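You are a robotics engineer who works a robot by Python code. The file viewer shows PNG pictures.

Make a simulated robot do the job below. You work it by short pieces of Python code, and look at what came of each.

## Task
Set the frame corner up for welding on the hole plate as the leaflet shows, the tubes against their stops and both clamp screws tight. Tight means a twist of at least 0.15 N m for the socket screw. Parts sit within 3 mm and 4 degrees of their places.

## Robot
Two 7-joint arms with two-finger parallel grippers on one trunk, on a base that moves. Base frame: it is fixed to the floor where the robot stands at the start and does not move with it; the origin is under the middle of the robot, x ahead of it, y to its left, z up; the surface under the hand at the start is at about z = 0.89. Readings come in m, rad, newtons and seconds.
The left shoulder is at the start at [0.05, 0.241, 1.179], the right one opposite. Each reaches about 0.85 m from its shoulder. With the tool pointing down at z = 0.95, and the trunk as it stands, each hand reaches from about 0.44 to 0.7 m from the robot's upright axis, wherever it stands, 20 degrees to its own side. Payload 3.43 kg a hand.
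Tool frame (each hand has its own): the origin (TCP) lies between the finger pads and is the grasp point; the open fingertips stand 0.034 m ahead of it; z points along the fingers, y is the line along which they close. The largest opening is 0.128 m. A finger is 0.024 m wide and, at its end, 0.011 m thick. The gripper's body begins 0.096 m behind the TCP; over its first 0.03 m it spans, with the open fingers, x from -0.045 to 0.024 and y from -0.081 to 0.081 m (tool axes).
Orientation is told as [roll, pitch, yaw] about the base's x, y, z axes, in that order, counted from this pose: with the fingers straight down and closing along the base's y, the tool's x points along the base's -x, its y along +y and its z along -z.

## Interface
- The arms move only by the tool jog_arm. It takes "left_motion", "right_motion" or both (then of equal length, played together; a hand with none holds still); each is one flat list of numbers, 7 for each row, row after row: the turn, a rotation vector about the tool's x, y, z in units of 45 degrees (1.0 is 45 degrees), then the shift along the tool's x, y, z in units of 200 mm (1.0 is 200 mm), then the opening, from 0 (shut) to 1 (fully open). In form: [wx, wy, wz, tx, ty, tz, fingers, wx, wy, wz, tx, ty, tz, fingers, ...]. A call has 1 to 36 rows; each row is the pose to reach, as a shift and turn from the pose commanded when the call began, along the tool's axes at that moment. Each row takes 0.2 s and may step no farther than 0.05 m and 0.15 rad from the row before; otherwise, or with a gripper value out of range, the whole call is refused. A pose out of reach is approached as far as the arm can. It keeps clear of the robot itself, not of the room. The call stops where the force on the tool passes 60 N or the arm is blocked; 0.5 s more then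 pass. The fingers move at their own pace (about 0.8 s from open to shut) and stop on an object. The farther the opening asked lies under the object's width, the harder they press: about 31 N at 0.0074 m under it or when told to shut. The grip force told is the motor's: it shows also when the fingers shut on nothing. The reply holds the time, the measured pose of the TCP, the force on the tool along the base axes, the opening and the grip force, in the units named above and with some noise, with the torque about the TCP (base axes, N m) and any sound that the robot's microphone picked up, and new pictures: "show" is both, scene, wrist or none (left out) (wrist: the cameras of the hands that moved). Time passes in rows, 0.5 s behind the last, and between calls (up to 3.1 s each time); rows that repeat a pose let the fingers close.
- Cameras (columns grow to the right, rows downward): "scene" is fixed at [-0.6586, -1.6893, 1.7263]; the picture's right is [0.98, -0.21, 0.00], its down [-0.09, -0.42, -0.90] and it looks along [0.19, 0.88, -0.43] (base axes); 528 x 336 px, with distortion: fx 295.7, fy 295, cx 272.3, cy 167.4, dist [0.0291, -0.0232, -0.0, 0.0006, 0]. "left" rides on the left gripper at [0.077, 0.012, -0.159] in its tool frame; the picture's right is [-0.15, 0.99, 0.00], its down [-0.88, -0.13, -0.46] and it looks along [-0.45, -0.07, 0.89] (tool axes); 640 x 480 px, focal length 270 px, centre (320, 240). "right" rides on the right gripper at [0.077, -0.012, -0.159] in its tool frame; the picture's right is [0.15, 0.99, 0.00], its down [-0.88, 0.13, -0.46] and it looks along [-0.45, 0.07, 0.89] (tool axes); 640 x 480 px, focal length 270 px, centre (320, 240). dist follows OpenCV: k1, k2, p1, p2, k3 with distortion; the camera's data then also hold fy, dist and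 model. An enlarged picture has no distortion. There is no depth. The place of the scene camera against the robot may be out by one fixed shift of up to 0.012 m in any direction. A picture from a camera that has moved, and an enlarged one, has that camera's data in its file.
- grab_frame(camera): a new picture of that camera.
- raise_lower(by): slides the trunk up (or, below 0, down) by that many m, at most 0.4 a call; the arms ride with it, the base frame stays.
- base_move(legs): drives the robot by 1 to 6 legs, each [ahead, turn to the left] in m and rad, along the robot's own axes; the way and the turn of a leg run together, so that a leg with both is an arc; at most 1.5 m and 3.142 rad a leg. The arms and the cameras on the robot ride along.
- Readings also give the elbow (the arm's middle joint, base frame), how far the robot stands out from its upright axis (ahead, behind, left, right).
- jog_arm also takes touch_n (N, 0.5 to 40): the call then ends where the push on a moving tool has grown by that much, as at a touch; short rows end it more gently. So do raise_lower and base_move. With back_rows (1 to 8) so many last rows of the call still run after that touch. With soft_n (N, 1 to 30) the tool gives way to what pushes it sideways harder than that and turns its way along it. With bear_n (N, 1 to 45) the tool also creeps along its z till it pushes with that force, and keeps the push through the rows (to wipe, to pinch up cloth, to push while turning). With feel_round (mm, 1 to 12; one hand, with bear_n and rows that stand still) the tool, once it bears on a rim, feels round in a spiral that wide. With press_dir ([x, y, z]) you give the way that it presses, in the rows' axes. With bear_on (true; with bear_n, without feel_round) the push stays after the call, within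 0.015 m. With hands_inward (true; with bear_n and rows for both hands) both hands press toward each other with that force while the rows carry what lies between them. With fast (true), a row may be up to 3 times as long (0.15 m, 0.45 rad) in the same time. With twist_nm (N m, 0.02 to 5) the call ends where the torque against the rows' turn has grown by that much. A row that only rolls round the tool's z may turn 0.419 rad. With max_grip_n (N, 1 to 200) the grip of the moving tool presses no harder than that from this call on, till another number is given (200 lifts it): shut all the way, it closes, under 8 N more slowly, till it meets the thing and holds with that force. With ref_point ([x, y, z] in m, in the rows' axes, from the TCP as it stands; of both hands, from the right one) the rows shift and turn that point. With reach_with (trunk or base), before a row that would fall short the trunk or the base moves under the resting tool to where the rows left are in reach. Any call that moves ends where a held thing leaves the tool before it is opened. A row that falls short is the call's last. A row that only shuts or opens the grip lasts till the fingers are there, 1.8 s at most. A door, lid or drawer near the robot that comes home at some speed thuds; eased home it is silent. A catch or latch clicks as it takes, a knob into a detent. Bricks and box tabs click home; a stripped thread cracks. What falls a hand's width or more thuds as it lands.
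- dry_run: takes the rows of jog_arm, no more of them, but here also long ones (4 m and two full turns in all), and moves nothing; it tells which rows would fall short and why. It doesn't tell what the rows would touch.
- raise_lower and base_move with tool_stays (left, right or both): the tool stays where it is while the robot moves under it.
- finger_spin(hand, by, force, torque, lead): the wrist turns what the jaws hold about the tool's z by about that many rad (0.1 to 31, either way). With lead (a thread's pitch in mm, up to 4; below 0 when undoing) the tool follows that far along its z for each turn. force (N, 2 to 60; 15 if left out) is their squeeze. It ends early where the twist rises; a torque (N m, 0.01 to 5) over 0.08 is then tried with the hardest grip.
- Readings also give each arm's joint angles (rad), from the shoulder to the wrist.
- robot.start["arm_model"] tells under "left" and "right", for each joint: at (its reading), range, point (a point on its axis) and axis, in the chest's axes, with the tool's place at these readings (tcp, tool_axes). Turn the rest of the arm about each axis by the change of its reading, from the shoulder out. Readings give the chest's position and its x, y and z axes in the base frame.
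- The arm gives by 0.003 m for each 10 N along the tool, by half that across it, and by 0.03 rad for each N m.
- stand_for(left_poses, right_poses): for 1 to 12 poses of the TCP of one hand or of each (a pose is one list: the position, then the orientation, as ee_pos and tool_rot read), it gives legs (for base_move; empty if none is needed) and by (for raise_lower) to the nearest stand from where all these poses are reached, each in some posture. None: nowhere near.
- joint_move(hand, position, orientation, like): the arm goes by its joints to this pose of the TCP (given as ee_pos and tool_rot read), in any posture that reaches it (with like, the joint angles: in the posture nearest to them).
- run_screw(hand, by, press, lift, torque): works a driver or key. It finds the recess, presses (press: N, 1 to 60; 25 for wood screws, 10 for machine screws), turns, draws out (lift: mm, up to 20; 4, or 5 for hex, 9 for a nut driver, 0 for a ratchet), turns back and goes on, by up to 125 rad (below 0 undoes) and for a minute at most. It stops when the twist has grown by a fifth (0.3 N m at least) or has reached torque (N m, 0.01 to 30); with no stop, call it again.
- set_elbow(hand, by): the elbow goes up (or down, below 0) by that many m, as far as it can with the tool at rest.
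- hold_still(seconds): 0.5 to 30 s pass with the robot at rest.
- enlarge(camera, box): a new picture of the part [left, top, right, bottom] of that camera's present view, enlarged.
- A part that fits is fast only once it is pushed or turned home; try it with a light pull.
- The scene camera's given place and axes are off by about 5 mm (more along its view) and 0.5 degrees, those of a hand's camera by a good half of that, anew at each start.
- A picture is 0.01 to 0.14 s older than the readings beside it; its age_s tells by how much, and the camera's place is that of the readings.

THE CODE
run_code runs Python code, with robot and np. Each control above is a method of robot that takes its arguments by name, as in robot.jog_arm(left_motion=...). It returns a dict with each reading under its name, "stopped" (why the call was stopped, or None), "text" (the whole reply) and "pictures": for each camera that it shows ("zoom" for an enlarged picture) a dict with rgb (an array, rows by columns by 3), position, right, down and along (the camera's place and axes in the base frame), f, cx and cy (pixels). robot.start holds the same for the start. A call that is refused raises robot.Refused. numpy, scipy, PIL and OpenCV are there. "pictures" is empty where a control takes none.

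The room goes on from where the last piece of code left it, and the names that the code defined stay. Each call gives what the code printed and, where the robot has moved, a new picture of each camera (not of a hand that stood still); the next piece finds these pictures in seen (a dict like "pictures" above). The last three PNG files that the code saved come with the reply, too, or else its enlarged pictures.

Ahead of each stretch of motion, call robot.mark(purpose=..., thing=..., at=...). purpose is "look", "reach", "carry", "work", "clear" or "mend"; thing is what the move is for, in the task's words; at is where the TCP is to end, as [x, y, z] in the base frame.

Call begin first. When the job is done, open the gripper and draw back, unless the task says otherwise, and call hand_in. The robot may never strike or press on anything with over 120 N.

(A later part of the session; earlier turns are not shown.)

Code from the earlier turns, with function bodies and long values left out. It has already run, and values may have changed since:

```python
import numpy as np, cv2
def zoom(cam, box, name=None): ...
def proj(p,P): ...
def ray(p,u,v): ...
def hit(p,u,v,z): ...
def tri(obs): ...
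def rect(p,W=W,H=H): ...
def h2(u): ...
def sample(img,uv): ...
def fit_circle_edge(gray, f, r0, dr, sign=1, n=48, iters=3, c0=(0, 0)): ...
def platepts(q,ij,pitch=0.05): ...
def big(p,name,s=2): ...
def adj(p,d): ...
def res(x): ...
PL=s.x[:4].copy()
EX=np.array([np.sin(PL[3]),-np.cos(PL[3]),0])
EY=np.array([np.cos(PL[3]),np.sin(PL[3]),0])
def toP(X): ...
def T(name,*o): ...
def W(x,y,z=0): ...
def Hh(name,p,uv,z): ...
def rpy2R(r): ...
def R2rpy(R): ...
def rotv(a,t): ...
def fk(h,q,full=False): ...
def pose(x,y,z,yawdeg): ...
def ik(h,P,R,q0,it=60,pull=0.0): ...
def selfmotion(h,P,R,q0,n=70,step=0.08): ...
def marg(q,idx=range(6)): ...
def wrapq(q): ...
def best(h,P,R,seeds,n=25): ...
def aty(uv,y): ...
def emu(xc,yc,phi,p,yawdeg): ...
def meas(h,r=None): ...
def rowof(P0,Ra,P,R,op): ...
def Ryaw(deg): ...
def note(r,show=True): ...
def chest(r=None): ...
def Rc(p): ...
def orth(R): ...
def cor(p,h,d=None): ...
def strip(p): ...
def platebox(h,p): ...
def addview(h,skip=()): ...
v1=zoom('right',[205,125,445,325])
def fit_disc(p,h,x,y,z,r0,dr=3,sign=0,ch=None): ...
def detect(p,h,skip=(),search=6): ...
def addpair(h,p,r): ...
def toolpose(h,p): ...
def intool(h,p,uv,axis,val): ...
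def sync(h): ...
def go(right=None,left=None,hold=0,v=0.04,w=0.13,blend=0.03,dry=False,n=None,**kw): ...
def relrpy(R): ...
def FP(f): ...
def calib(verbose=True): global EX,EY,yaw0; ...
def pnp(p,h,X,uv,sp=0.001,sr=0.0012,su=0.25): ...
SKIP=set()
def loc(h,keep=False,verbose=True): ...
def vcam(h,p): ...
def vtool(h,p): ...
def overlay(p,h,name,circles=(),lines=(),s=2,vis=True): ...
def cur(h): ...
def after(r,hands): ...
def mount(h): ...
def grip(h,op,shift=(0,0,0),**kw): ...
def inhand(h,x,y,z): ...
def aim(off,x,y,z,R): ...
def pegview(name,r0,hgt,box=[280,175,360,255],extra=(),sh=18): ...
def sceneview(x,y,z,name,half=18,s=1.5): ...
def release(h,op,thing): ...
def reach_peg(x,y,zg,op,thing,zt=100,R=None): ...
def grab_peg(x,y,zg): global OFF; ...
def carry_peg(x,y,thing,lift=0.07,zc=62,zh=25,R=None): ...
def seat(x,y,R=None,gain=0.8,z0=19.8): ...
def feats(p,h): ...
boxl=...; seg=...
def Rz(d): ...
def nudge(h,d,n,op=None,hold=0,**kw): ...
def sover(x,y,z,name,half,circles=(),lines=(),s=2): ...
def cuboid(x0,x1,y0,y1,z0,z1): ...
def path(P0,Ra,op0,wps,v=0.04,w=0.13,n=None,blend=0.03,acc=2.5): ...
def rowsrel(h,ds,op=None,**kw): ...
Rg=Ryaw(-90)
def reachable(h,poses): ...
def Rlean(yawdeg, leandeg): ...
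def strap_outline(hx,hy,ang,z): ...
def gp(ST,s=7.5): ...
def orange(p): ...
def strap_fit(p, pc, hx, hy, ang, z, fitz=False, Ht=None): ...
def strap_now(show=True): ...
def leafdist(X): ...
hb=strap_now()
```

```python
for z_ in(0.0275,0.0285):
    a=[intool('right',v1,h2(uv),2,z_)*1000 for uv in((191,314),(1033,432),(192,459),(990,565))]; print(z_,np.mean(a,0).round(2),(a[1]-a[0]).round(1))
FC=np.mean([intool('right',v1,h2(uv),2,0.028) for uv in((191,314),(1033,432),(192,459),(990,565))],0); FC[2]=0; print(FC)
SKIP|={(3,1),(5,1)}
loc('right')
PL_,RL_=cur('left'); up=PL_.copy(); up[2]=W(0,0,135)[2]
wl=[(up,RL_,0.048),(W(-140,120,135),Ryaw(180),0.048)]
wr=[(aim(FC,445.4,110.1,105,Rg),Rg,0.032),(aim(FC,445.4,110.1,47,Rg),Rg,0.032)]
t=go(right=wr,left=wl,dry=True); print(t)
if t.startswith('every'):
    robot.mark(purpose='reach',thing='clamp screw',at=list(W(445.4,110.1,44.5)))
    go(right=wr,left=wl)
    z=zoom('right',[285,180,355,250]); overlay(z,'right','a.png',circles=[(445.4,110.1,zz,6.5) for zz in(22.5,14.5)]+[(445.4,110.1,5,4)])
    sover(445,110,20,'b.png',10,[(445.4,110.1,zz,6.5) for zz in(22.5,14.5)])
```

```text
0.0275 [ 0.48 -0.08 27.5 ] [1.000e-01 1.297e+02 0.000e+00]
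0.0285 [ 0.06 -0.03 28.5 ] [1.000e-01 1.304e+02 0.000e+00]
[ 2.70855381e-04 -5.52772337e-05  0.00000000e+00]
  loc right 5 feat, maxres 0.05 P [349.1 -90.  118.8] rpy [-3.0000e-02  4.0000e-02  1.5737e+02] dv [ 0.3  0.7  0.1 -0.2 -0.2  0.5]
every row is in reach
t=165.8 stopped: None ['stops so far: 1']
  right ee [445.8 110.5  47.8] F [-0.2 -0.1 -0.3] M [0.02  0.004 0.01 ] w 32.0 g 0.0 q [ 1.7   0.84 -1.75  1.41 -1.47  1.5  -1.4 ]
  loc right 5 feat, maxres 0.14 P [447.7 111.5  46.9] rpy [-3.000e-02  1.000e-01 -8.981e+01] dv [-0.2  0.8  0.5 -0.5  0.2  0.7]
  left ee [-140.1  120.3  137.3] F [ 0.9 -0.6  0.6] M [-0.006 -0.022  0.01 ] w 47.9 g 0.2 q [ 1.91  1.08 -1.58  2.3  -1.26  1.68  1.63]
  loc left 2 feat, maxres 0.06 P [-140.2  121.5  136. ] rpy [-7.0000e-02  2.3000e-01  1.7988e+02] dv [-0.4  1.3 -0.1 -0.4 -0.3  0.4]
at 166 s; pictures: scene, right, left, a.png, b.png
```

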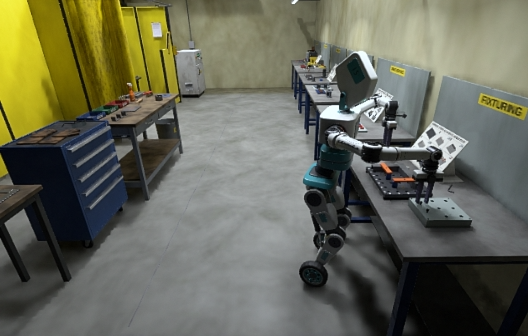

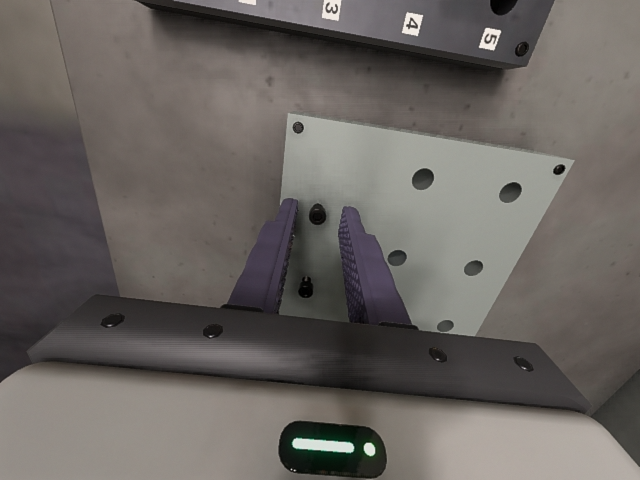

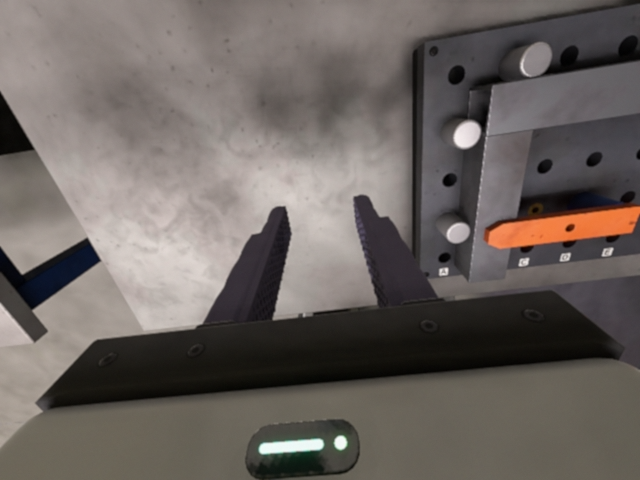

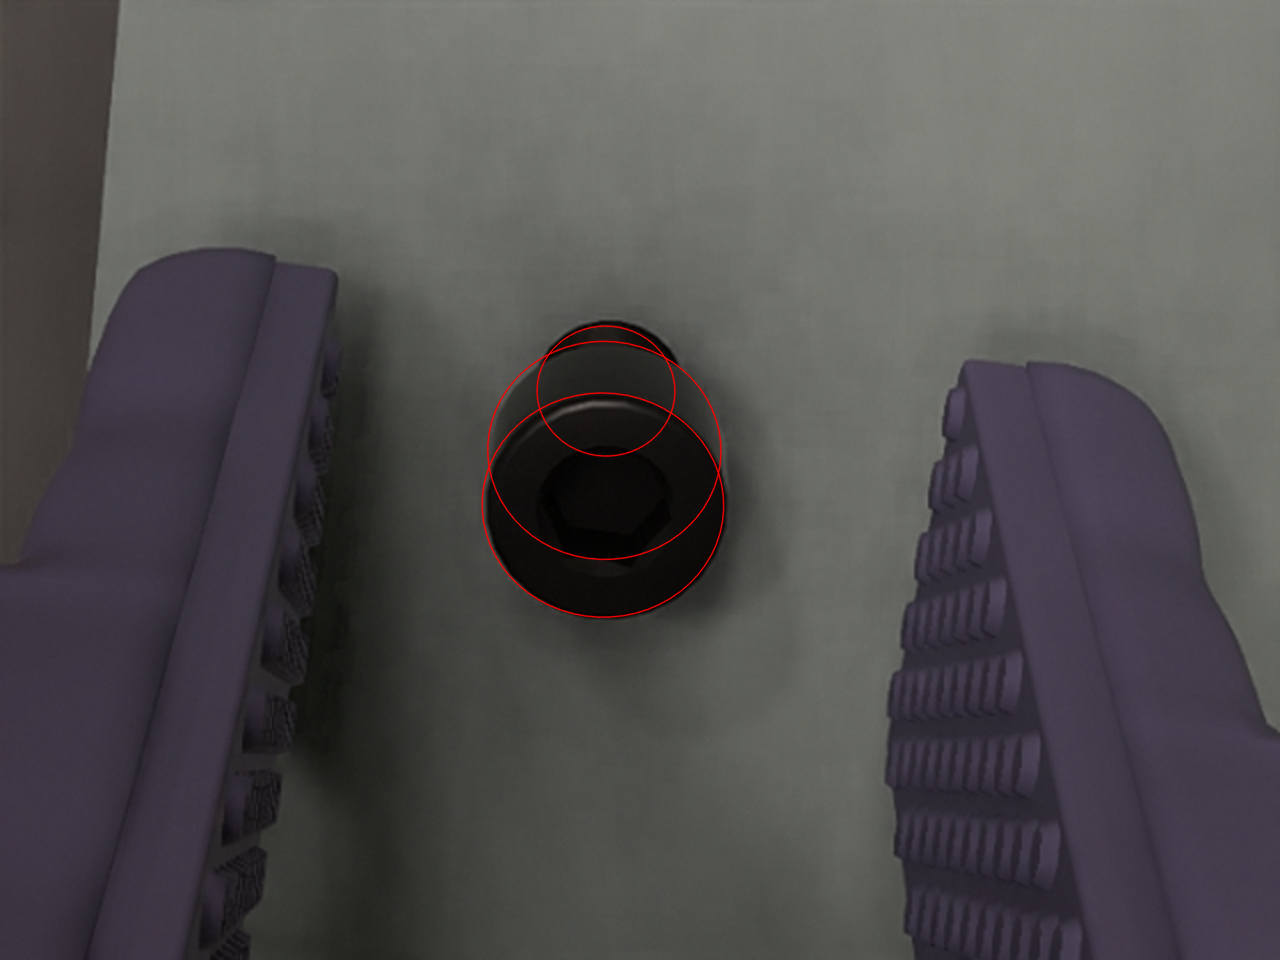

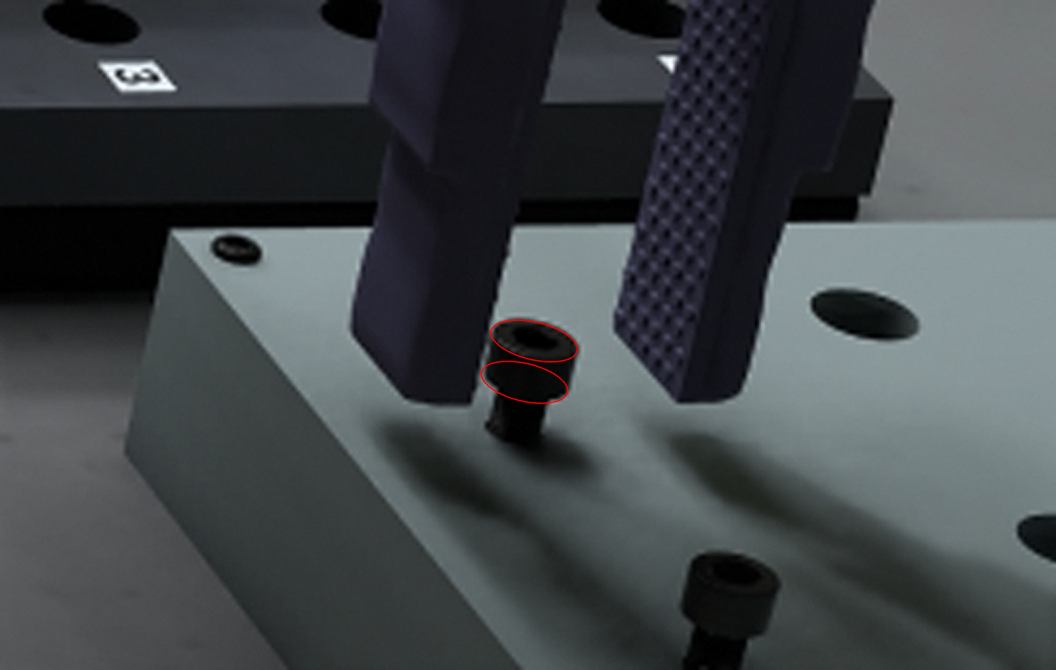

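```python
def scene_at_y(p,uv,y):
    c=cor(p,'scene'); d=ray(c,*h2(uv)); t=(y/1000-(c['position']-PL[:3])@EY)/(d@EY); return toP(c['position']+t*d)
def scene_at_x(p,uv,x):
    c=cor(p,'scene'); d=ray(c,*h2(uv)); t=(x/1000-(c['position']-PL[:3])@EX)/(d@EX); return toP(c['position']+t*d)
ps_=sover(445,110,20,'b.png',10,[(445.4,110.1,zz,6.5) for zz in(22.5,14.5)])
print(scene_at_x(ps_,(615,328),447.4-12),scene_at_x(ps_,(680,401),447.4+12),scene_at_x(ps_,(470,405),447.4+12))
r=rowsrel('right',[(-0.9,-0.5,-1.2),(-1.6,-0.9,-2.3)])
P,R=cur('right'); print('head in tool',(R.T@(W(445.45,110.2,22.5)-P)*1000).round(2))
```

```text
[435.4 128.9  18.5] [459.4 128.4  19.3] [459.4  94.1  19. ]
t=166.4 stopped: None ['stops so far: 1']
  right ee [444.1 110.6  45.3] F [ 0.4 -0.   0.6] M [0.023 0.036 0.02 ] w 32.0 g 0.1 q [ 1.69  0.84 -1.75  1.42 -1.48  1.49 -1.4 ]
  loc right 5 feat, maxres 0.13 P [444.8 110.3  44.6] rpy [-8.000e-02  0.000e+00 -8.983e+01] dv [-1.   0.1 -0.  -0.1  0.4  0. ]
head in tool [-0.66 -0.03 22.13]
at 166 s; pictures: scene, right, b.png
```

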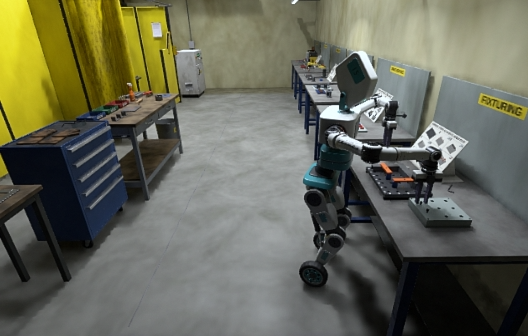

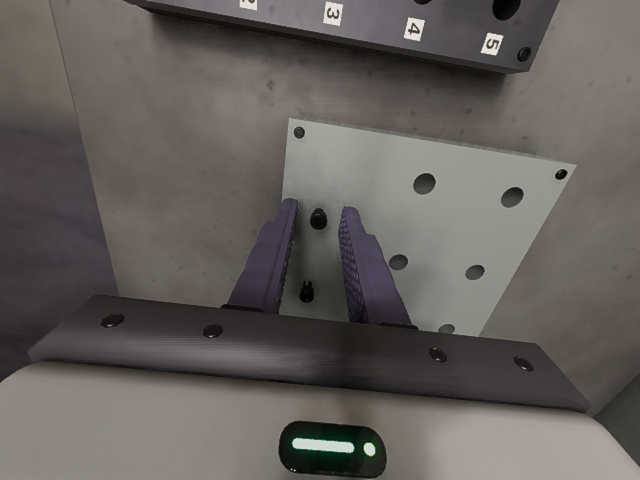

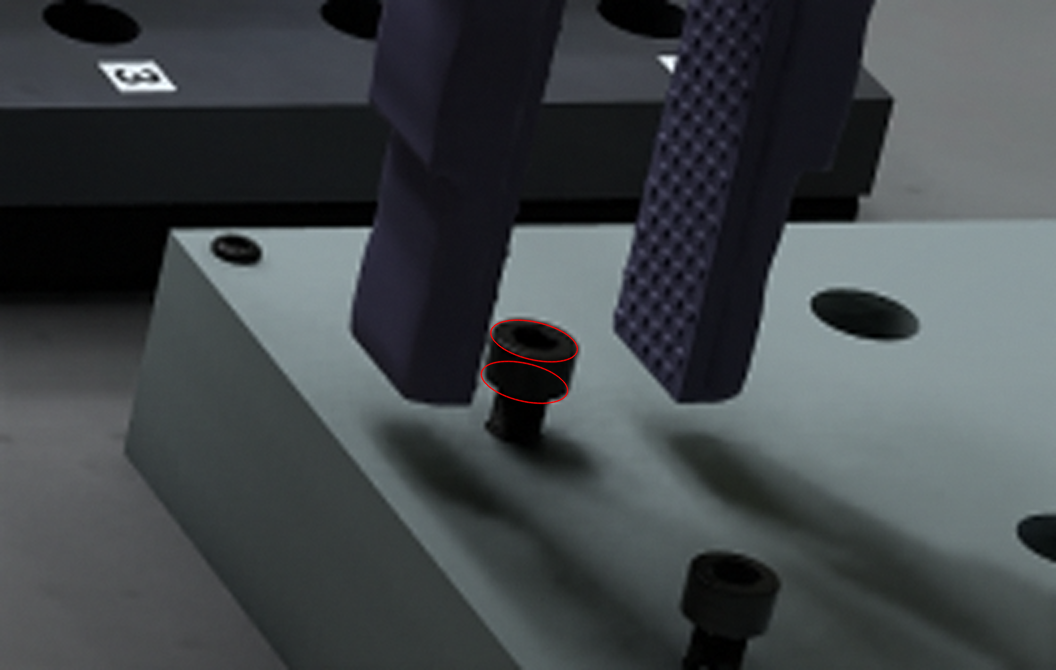

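```python
grip('right',0,shift=(0.6,0,-1.0))
OFF=inhand('right',445.45,110.2,22.5); print('head top in tool',(OFF*1000).round(2))
z=zoom('right',[285,180,355,250]); overlay(z,'right','a.png',circles=[(445.45,110.2,zz,6.5) for zz in(22.5,14.5)])
sover(445,110,20,'b.png',10,[(445.4,110.1,zz,6.5) for zz in(22.5,14.5)])
```

```text
t=167.3 stopped: None ['stops so far: 1']
  right ee [445.5 110.9  44.9] F [ 0.1 -1.2  0.1] M [-0.011 -0.043 -0.04 ] w 12.1 g 30.9 q [ 1.69  0.84 -1.75  1.41 -1.48  1.49 -1.4 ]
  loc right 5 feat, maxres 0.12 P [446.1 111.2  44.5] rpy [-7.000e-02  7.000e-02 -8.983e+01] dv [-0.4  0.3  0.6 -0.3 -0.2  1.3]
head top in tool [ 0.58 -0.96 21.97]
at 167 s; pictures: scene, right, a.png, b.png
```

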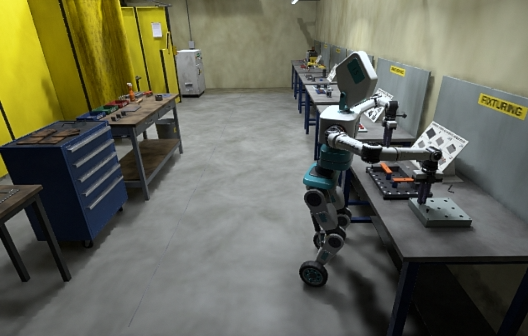

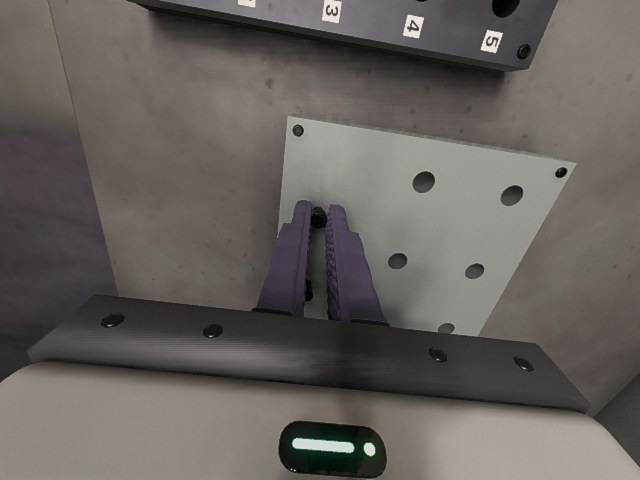

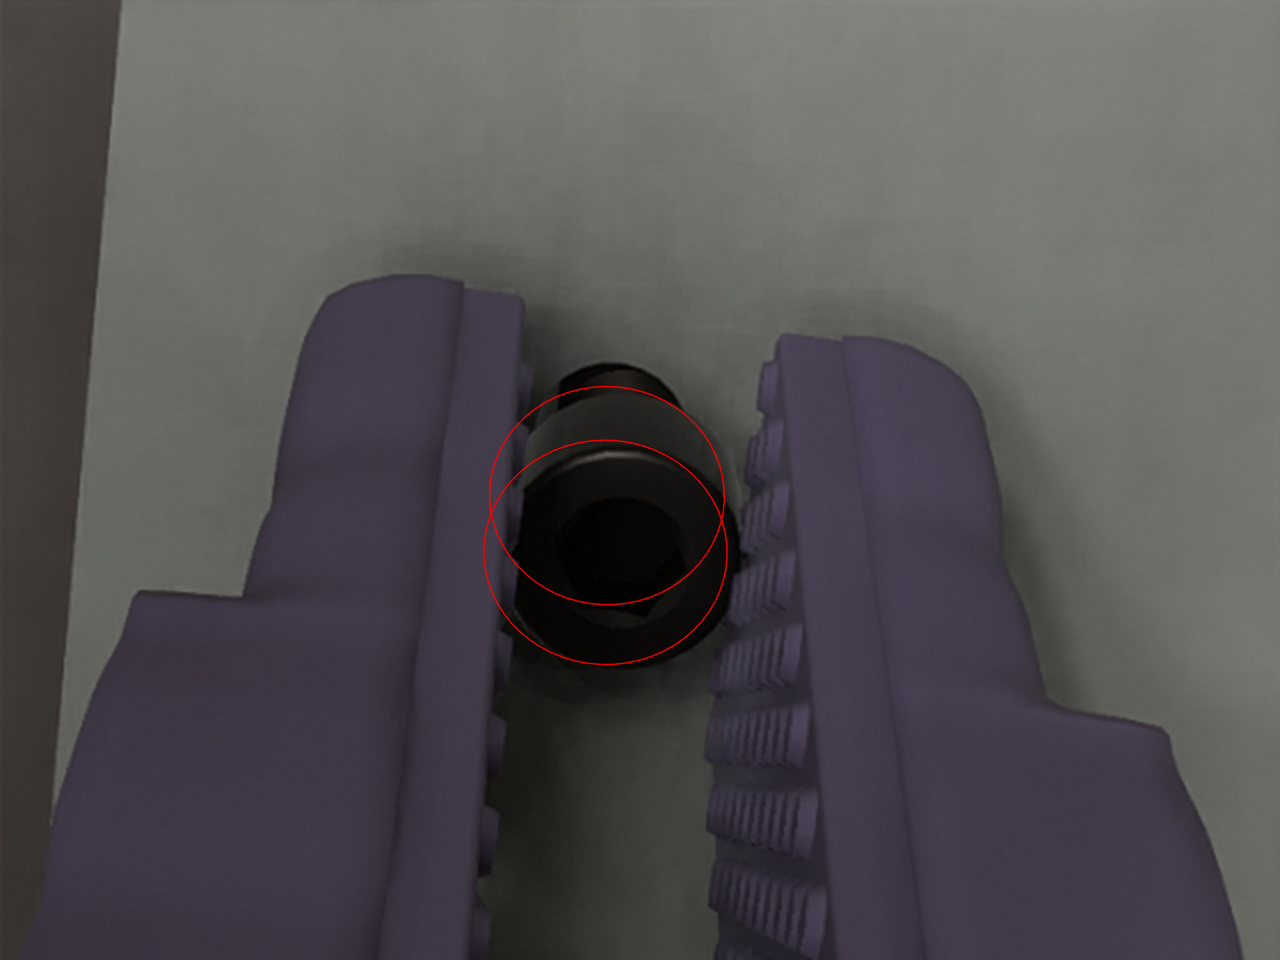

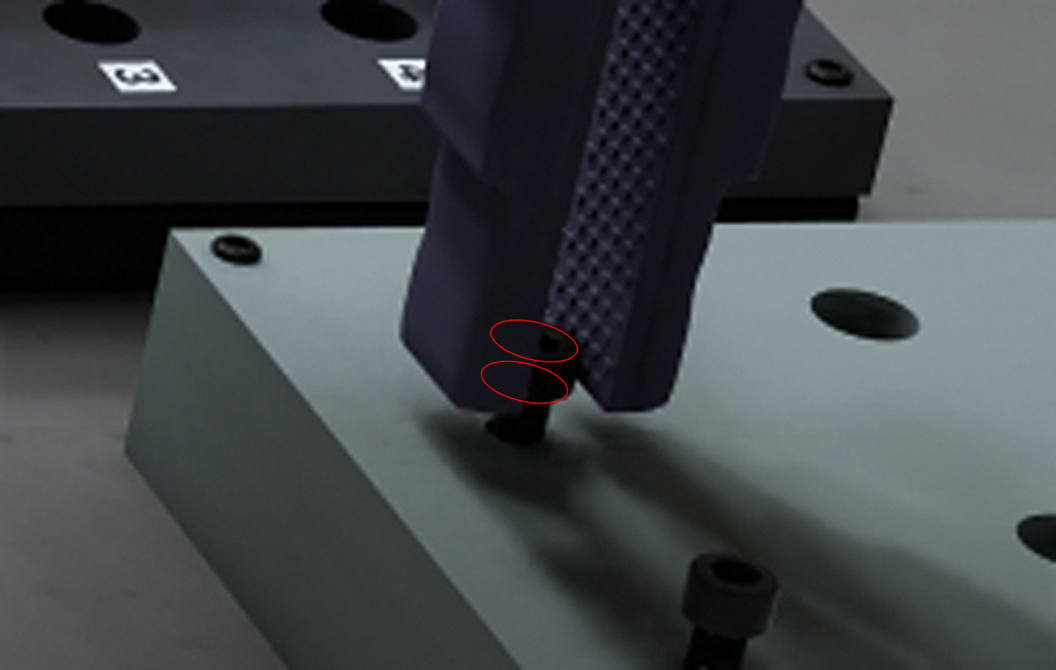

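```python
OFF=np.array([0.00035,-0.00005,0.022])
P,R=cur('right')
robot.mark(purpose='carry',thing='clamp screw',at=list(aim(OFF,100,50,63,Rg)))
wp=[(P-EY*0.0006+[0,0,0.02],R,0),(P-EY*0.0006+[0,0,0.122],R,0),(aim(OFF,100,50,146,Rg),Rg,0),(aim(OFF,100,50,126,Rg),Rg,0)]
t=go(right=wp,v=0.026,blend=0.03,dry=True); print(t)
if t.startswith('every'):
    go(right=wp,v=0.026,blend=0.03)
    P,R=cur('right'); ht=toP(P+R@OFF); print('head top',ht)
    z=zoom('right',[285,160,355,240]); overlay(z,'right','a.png',circles=[(*toP(P+R@(OFF+[0,0,d/1000])),rr) for d,rr in((0,6.5),(8,6.5),(63,4))]+[(99.4,49.7,50,4.5)])
    pscr=sover(100,50,85,'b.png',14,[(*toP(P+R@(OFF+[0,0,d/1000])),rr) for d,rr in((0,6.5),(8,6.5),(63,4))]+[(99.4,49.7,50,4.5)])
    loc('left'); zl_=zoom('left',[500,150,640,290]); overlay(zl_,'left','c.png',circles=[(*toP(P+R@(OFF+[0,0,d/1000])),rr) for d,rr in((0,6.5),(8,6.5),(63,4))]+[(99.4,49.7,50,4.5)])
```

```text
every row is in reach
t=172.3 stopped: None ['stops so far: 1']
  right ee [ 99.   50.7 146. ] F [-0.2  0.6  0.1] M [-0.029 -0.006 -0.01 ] w 12.1 g 30.9 q [ 1.96  0.31 -1.62  1.91 -1.2   1.52 -0.38]
  loc right 6 feat, maxres 0.10 P [100.   50.7 146. ] rpy [-4.000e-02 -1.000e-01 -9.037e+01] dv [ 0.5  1.3 -0.3 -0.6 -0.1  0. ]
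head top [ 99.6  50.6 124. ]
  loc left 2 feat, maxres 0.06 P [-140.1  121.5  135.8] rpy [-1.100e-01  2.000e-01  1.799e+02] dv [-0.5  1.4 -0.1 -0.4 -0.3  0.4]
at 172 s; pictures: scene, right, a.png, b.png, c.png
```

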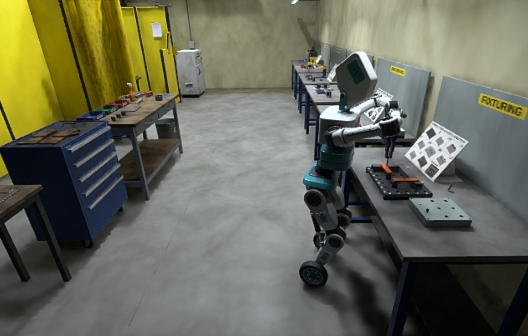

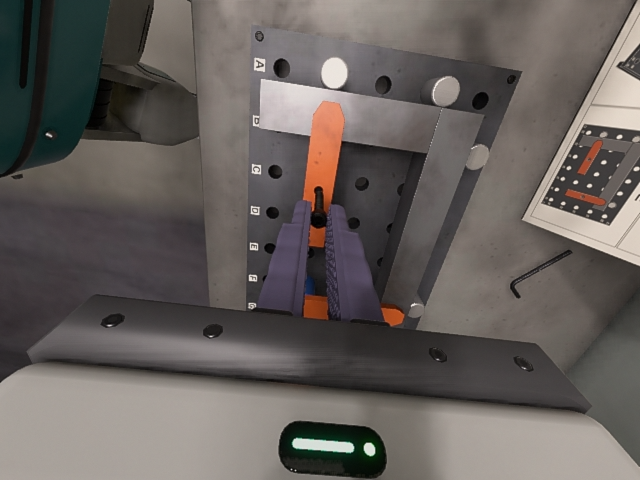

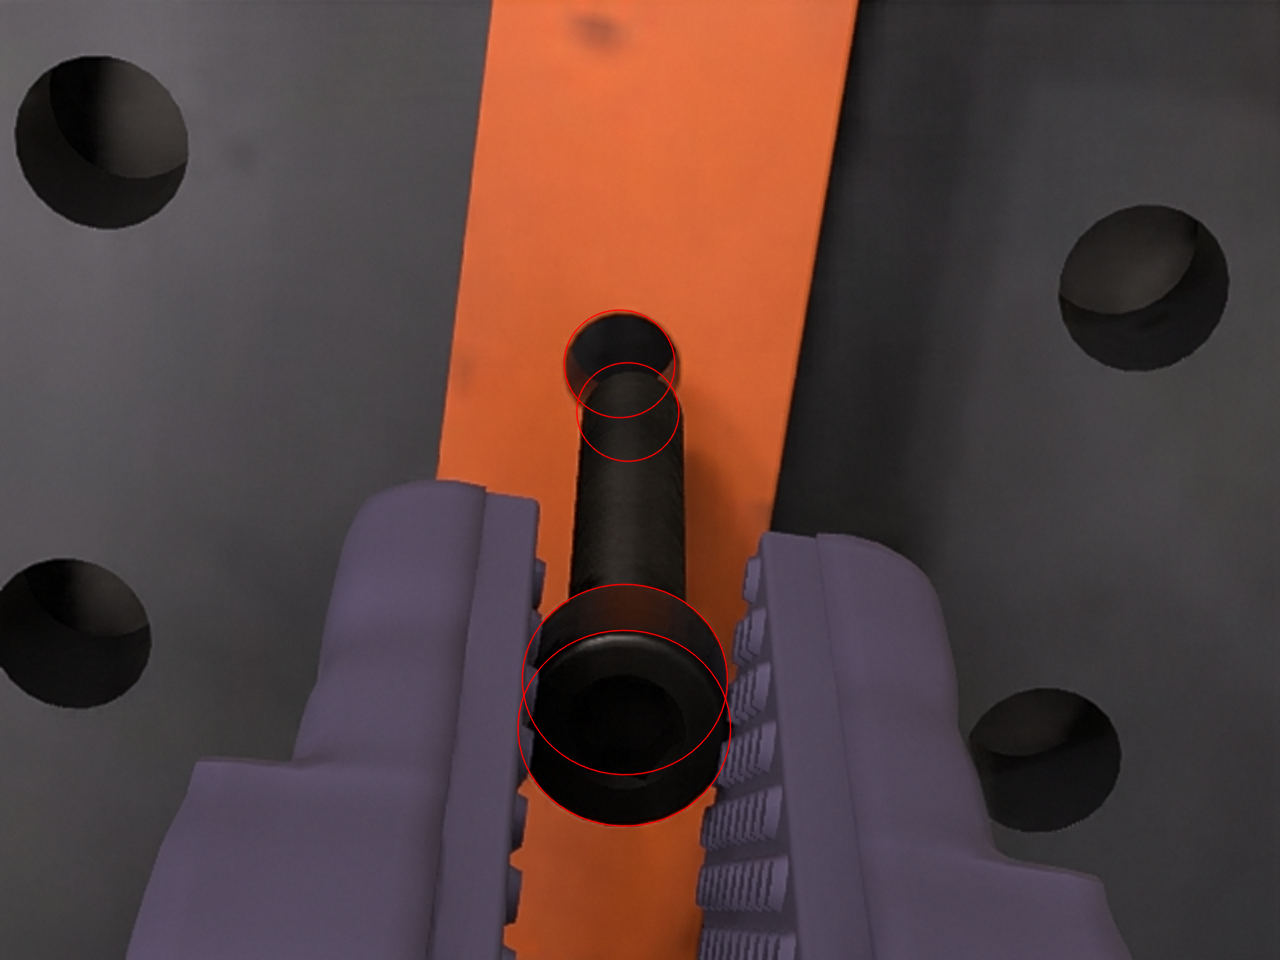

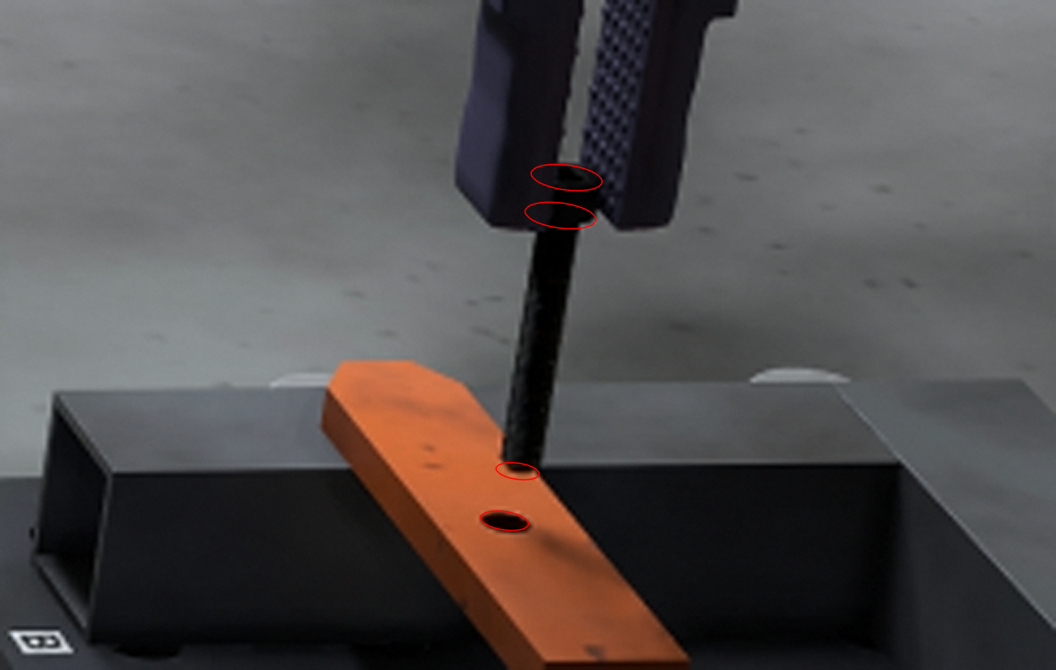

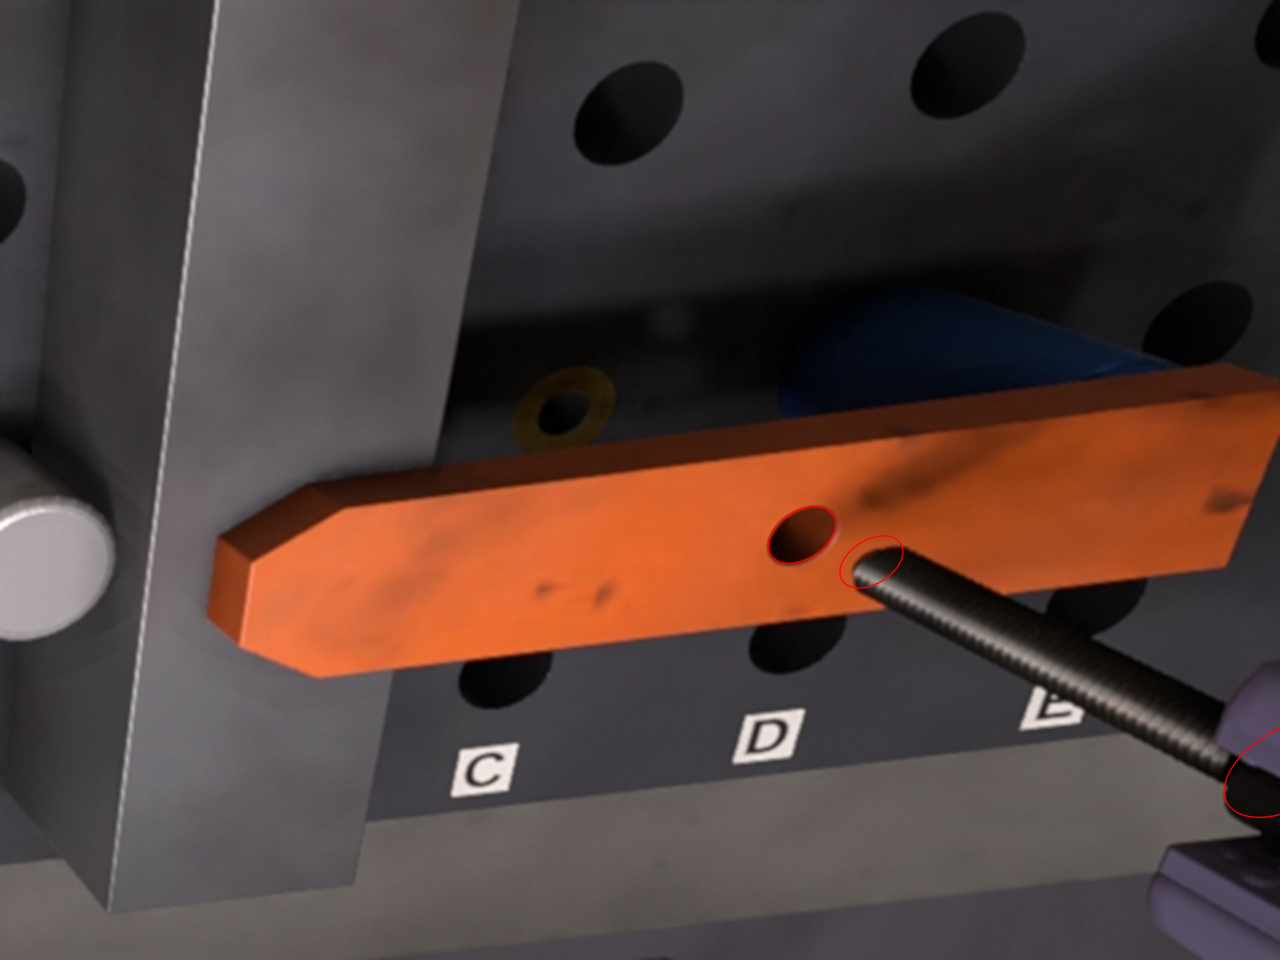

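```python
TIP=OFF+np.array([0,0.0004,0.062])
def screwview(hx,hy,sc=True,lv=False):
    P,R=cur('right'); ht=toP(P+R@OFF); tp=toP(P+R@TIP); print('head top',ht,'tip',tp)
    C_=[(*ht,6.5),(*toP(P+R@(TIP-[0,0,0.001])),4),(hx,hy,50,4.5)]
    z=zoom('right',[295,170,345,230]); overlay(z,'right','a.png',circles=C_,s=1.5)
    if sc: sover(hx,hy,35,'b.png',14,C_[1:]+[(round(hx/50)*50,round(hy/50)*50,0,4)])
    if lv: overlay(zoom('left',[515,185,605,255]),'left','c.png',circles=C_[1:]+[(100,50,0,4)],s=1.5)
    return ht,tp
r=rowsrel('right',[(0,-0.4,-2),(0,-0.8,-6),(0,-0.8,-8.5),(0,-0.8,-9.3)])
screwview(99.4,49.8,lv=True)
```

```text
t=173.2 stopped: None ['stops so far: 1']
  right ee [ 98.3  50.1 139.3] F [0.2 0.  0.6] M [-0.004 -0.031  0.05 ] w 12.1 g 30.9 q [ 1.95  0.31 -1.63  1.92 -1.21  1.51 -0.37]
  loc right 7 feat, maxres 0.16 P [ 99.2  49.3 138.7] rpy [-1.000e-02 -7.000e-02 -9.035e+01] dv [ 0.7  0.6 -0.2 -0.7 -0.3 -0.2]
head top [ 98.9  49.2 116.7] tip [99.  49.6 54.7]
at 173 s; pictures: scene, right, a.png, b.png, c.png
```

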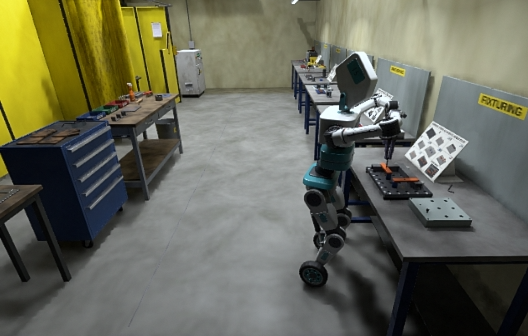

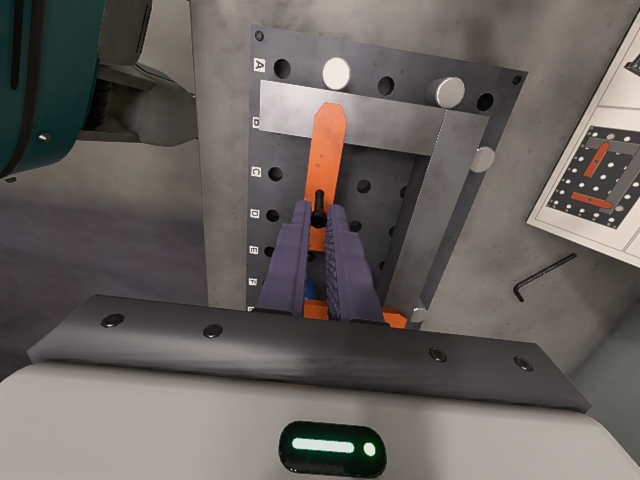

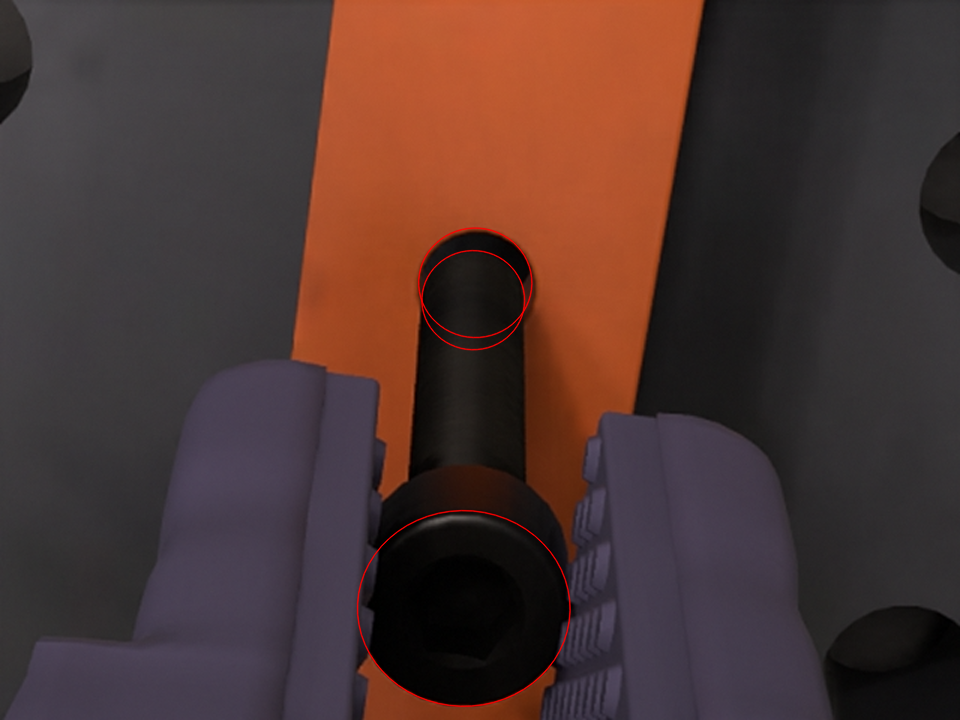

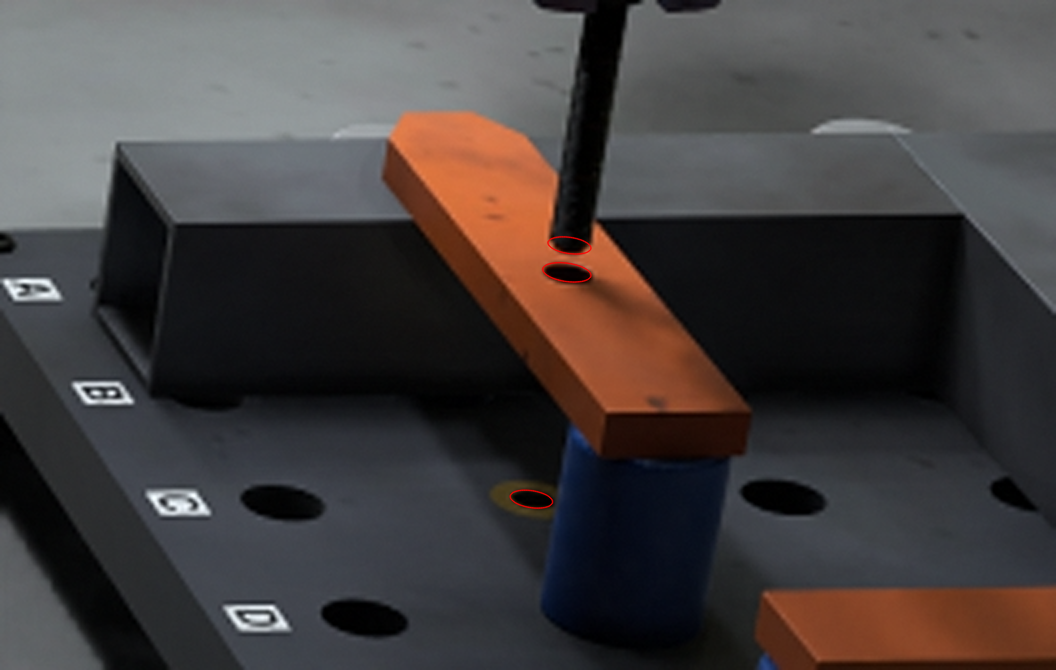

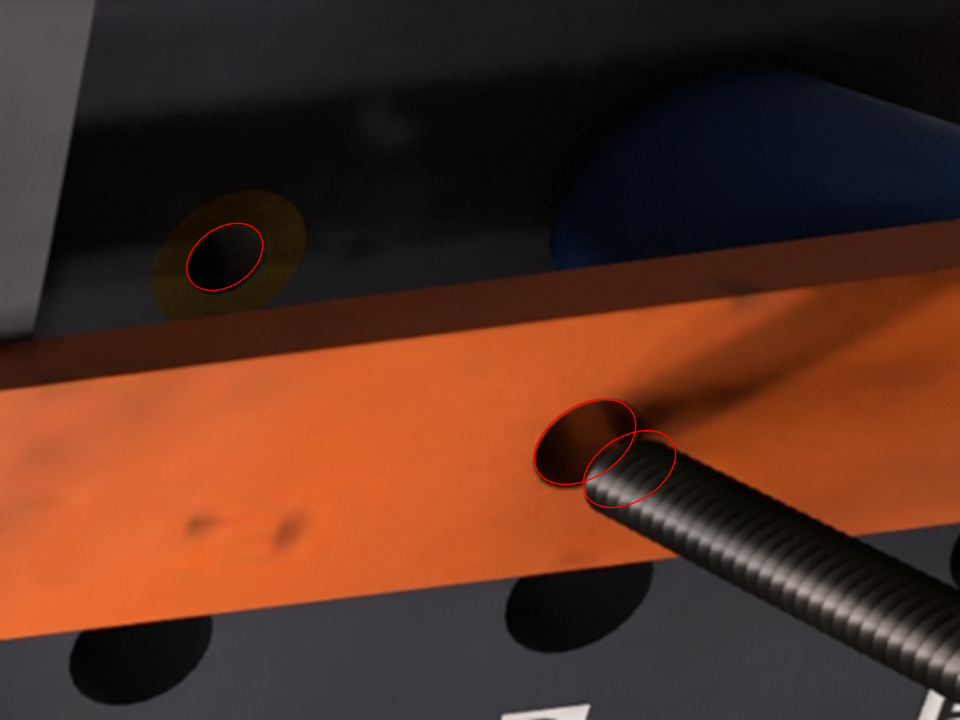

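```python
r=rowsrel('right',[(0.25,0.15,-1),(0.3,0.2,-3),(0.3,0.2,-5),(0.3,0.2,-8),(0.35,0.2,-13)]+[(0.4+0.04*k,0.2+0.01*k,-18-5*k) for k in range(7)]+[(0.7,0.3,-51),(0.7,0.3,-52)],touch_n=3)
screwview(99.4,49.8,lv=True)
```

```text
t=176.2 stopped: None ['stops so far: 1']
  right ee [98.5 49.6 85.7] F [0.2 0.1 0.5] M [-0.014  0.017 -0.01 ] w 12.1 g 31.4 q [ 1.87  0.31 -1.72  1.96 -1.33  1.41 -0.34]
  loc right 6 feat, maxres 0.14 P [100.2  50.2  85.6] rpy [-1.300e-01 -7.000e-02 -9.037e+01] dv [-0.  -0.3  0.   0.2 -0.9  1.6]
head top [99.8 50.1 63.6] tip [99.9 50.3  1.6]
at 176 s; pictures: scene, right, a.png, b.png, c.png
```

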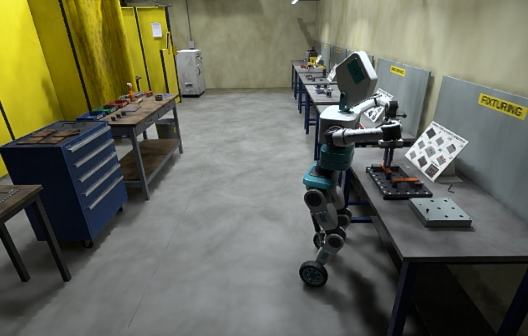

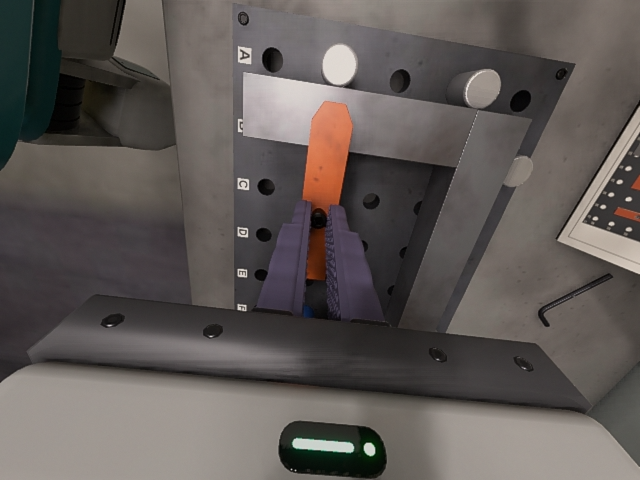

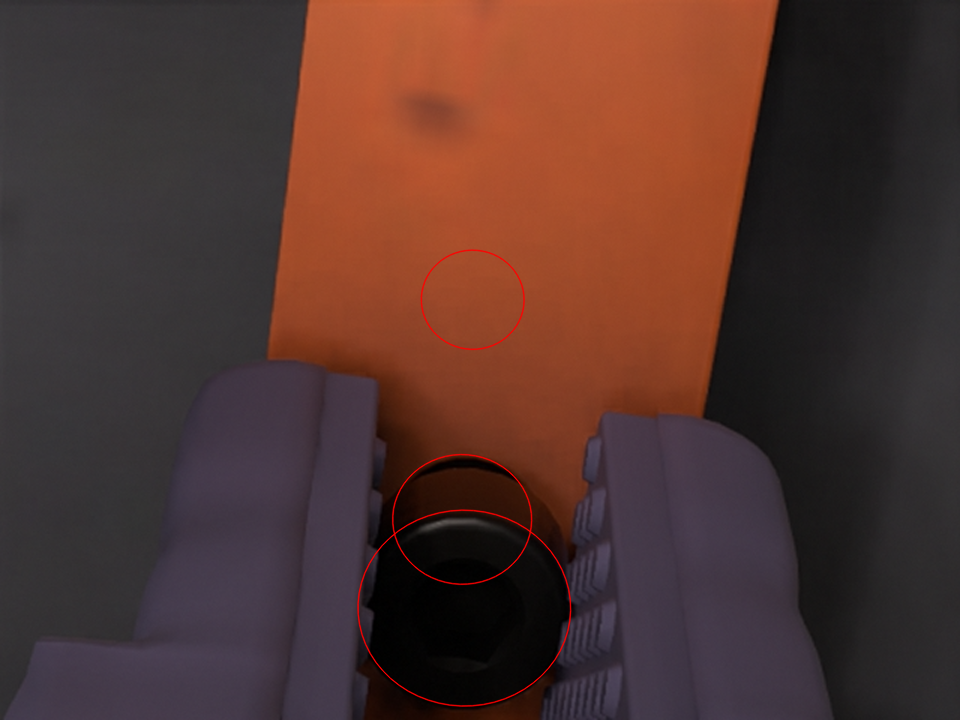

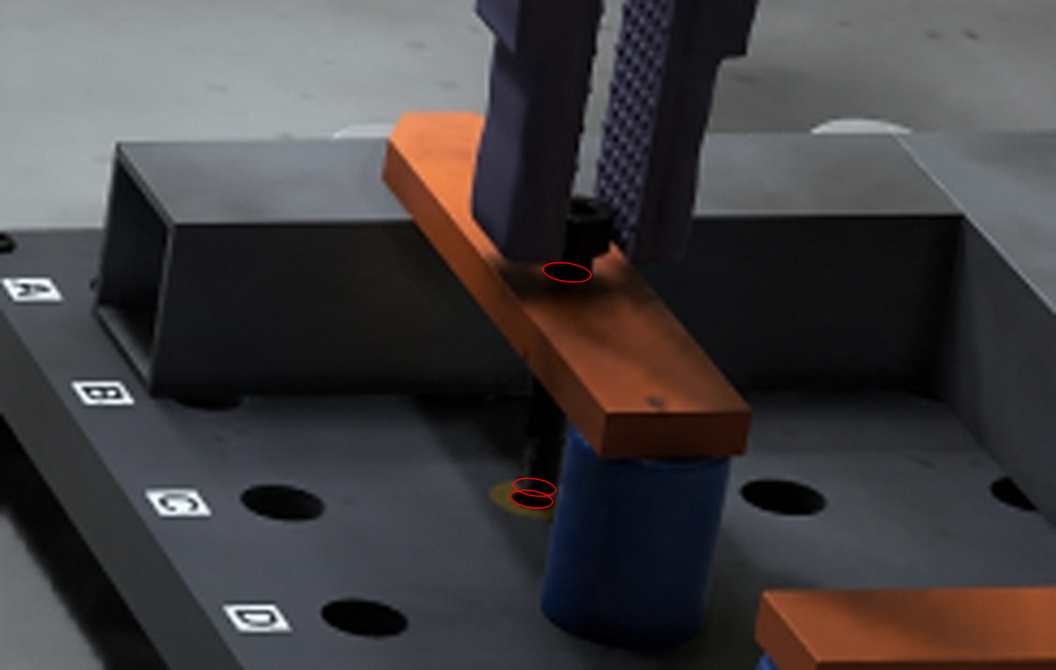

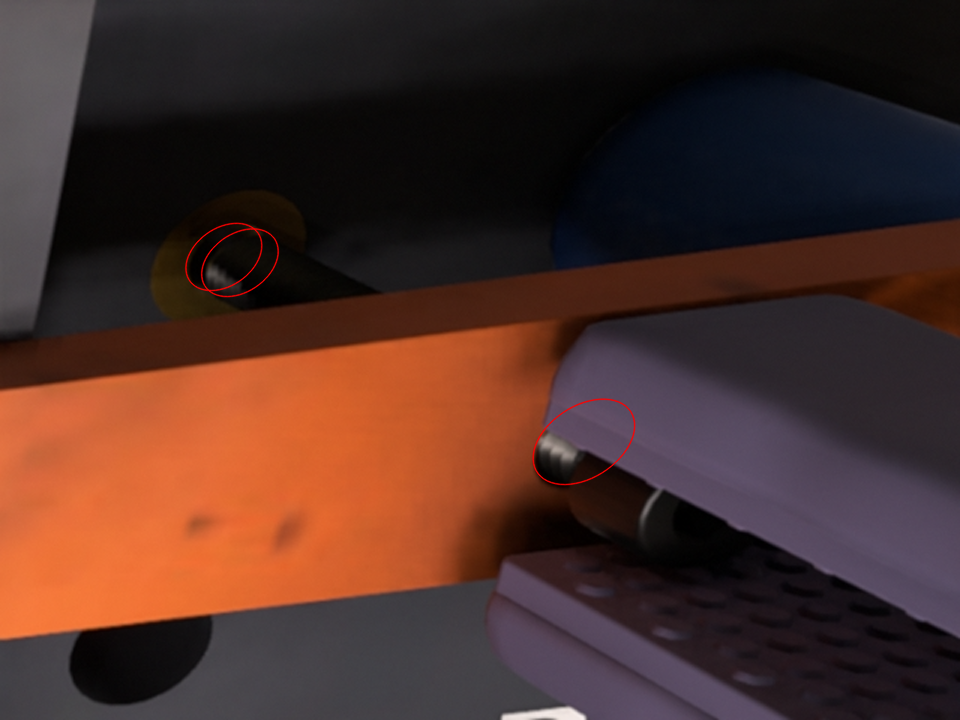

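```python
r=rowsrel('right',[(0,-0.15,z) for z in(-0.7,-1.4,-2.1,-2.8,-3.5,-4.2,-4.9)],touch_n=3)
screwview(99.4,49.8,lv=True)
```

```text
t=177.4 stopped: stopped in row 4 (right hand): the force on the tool changed by as much as was asked; the commanded pose now lies on the row's line, as far along as the tool got ['stops so far: 1', "stopped in row 4 (right hand): the force on the tool changed by as much as was asked; the commanded pose now lies on the row's line, as far along as the tool got"]
  right ee [100.6  49.5  85.4] F [ 0.   2.8 -0.5] M [ 0.046 -0.072 -0.02 ] w 12.0 g 31.0 q [ 1.87  0.31 -1.72  1.96 -1.33  1.41 -0.34]
  loc right 6 feat, maxres 0.14 P [100.3  50.2  84.3] rpy [  0.15  -0.19 -90.38] dv [-0.4  1.1 -0.4 -0.  -0.4  0.7]
head top [100.1  50.2  62.3] tip [100.3  50.8   0.3]
at 177 s; pictures: scene, a.png, b.png, c.png
```

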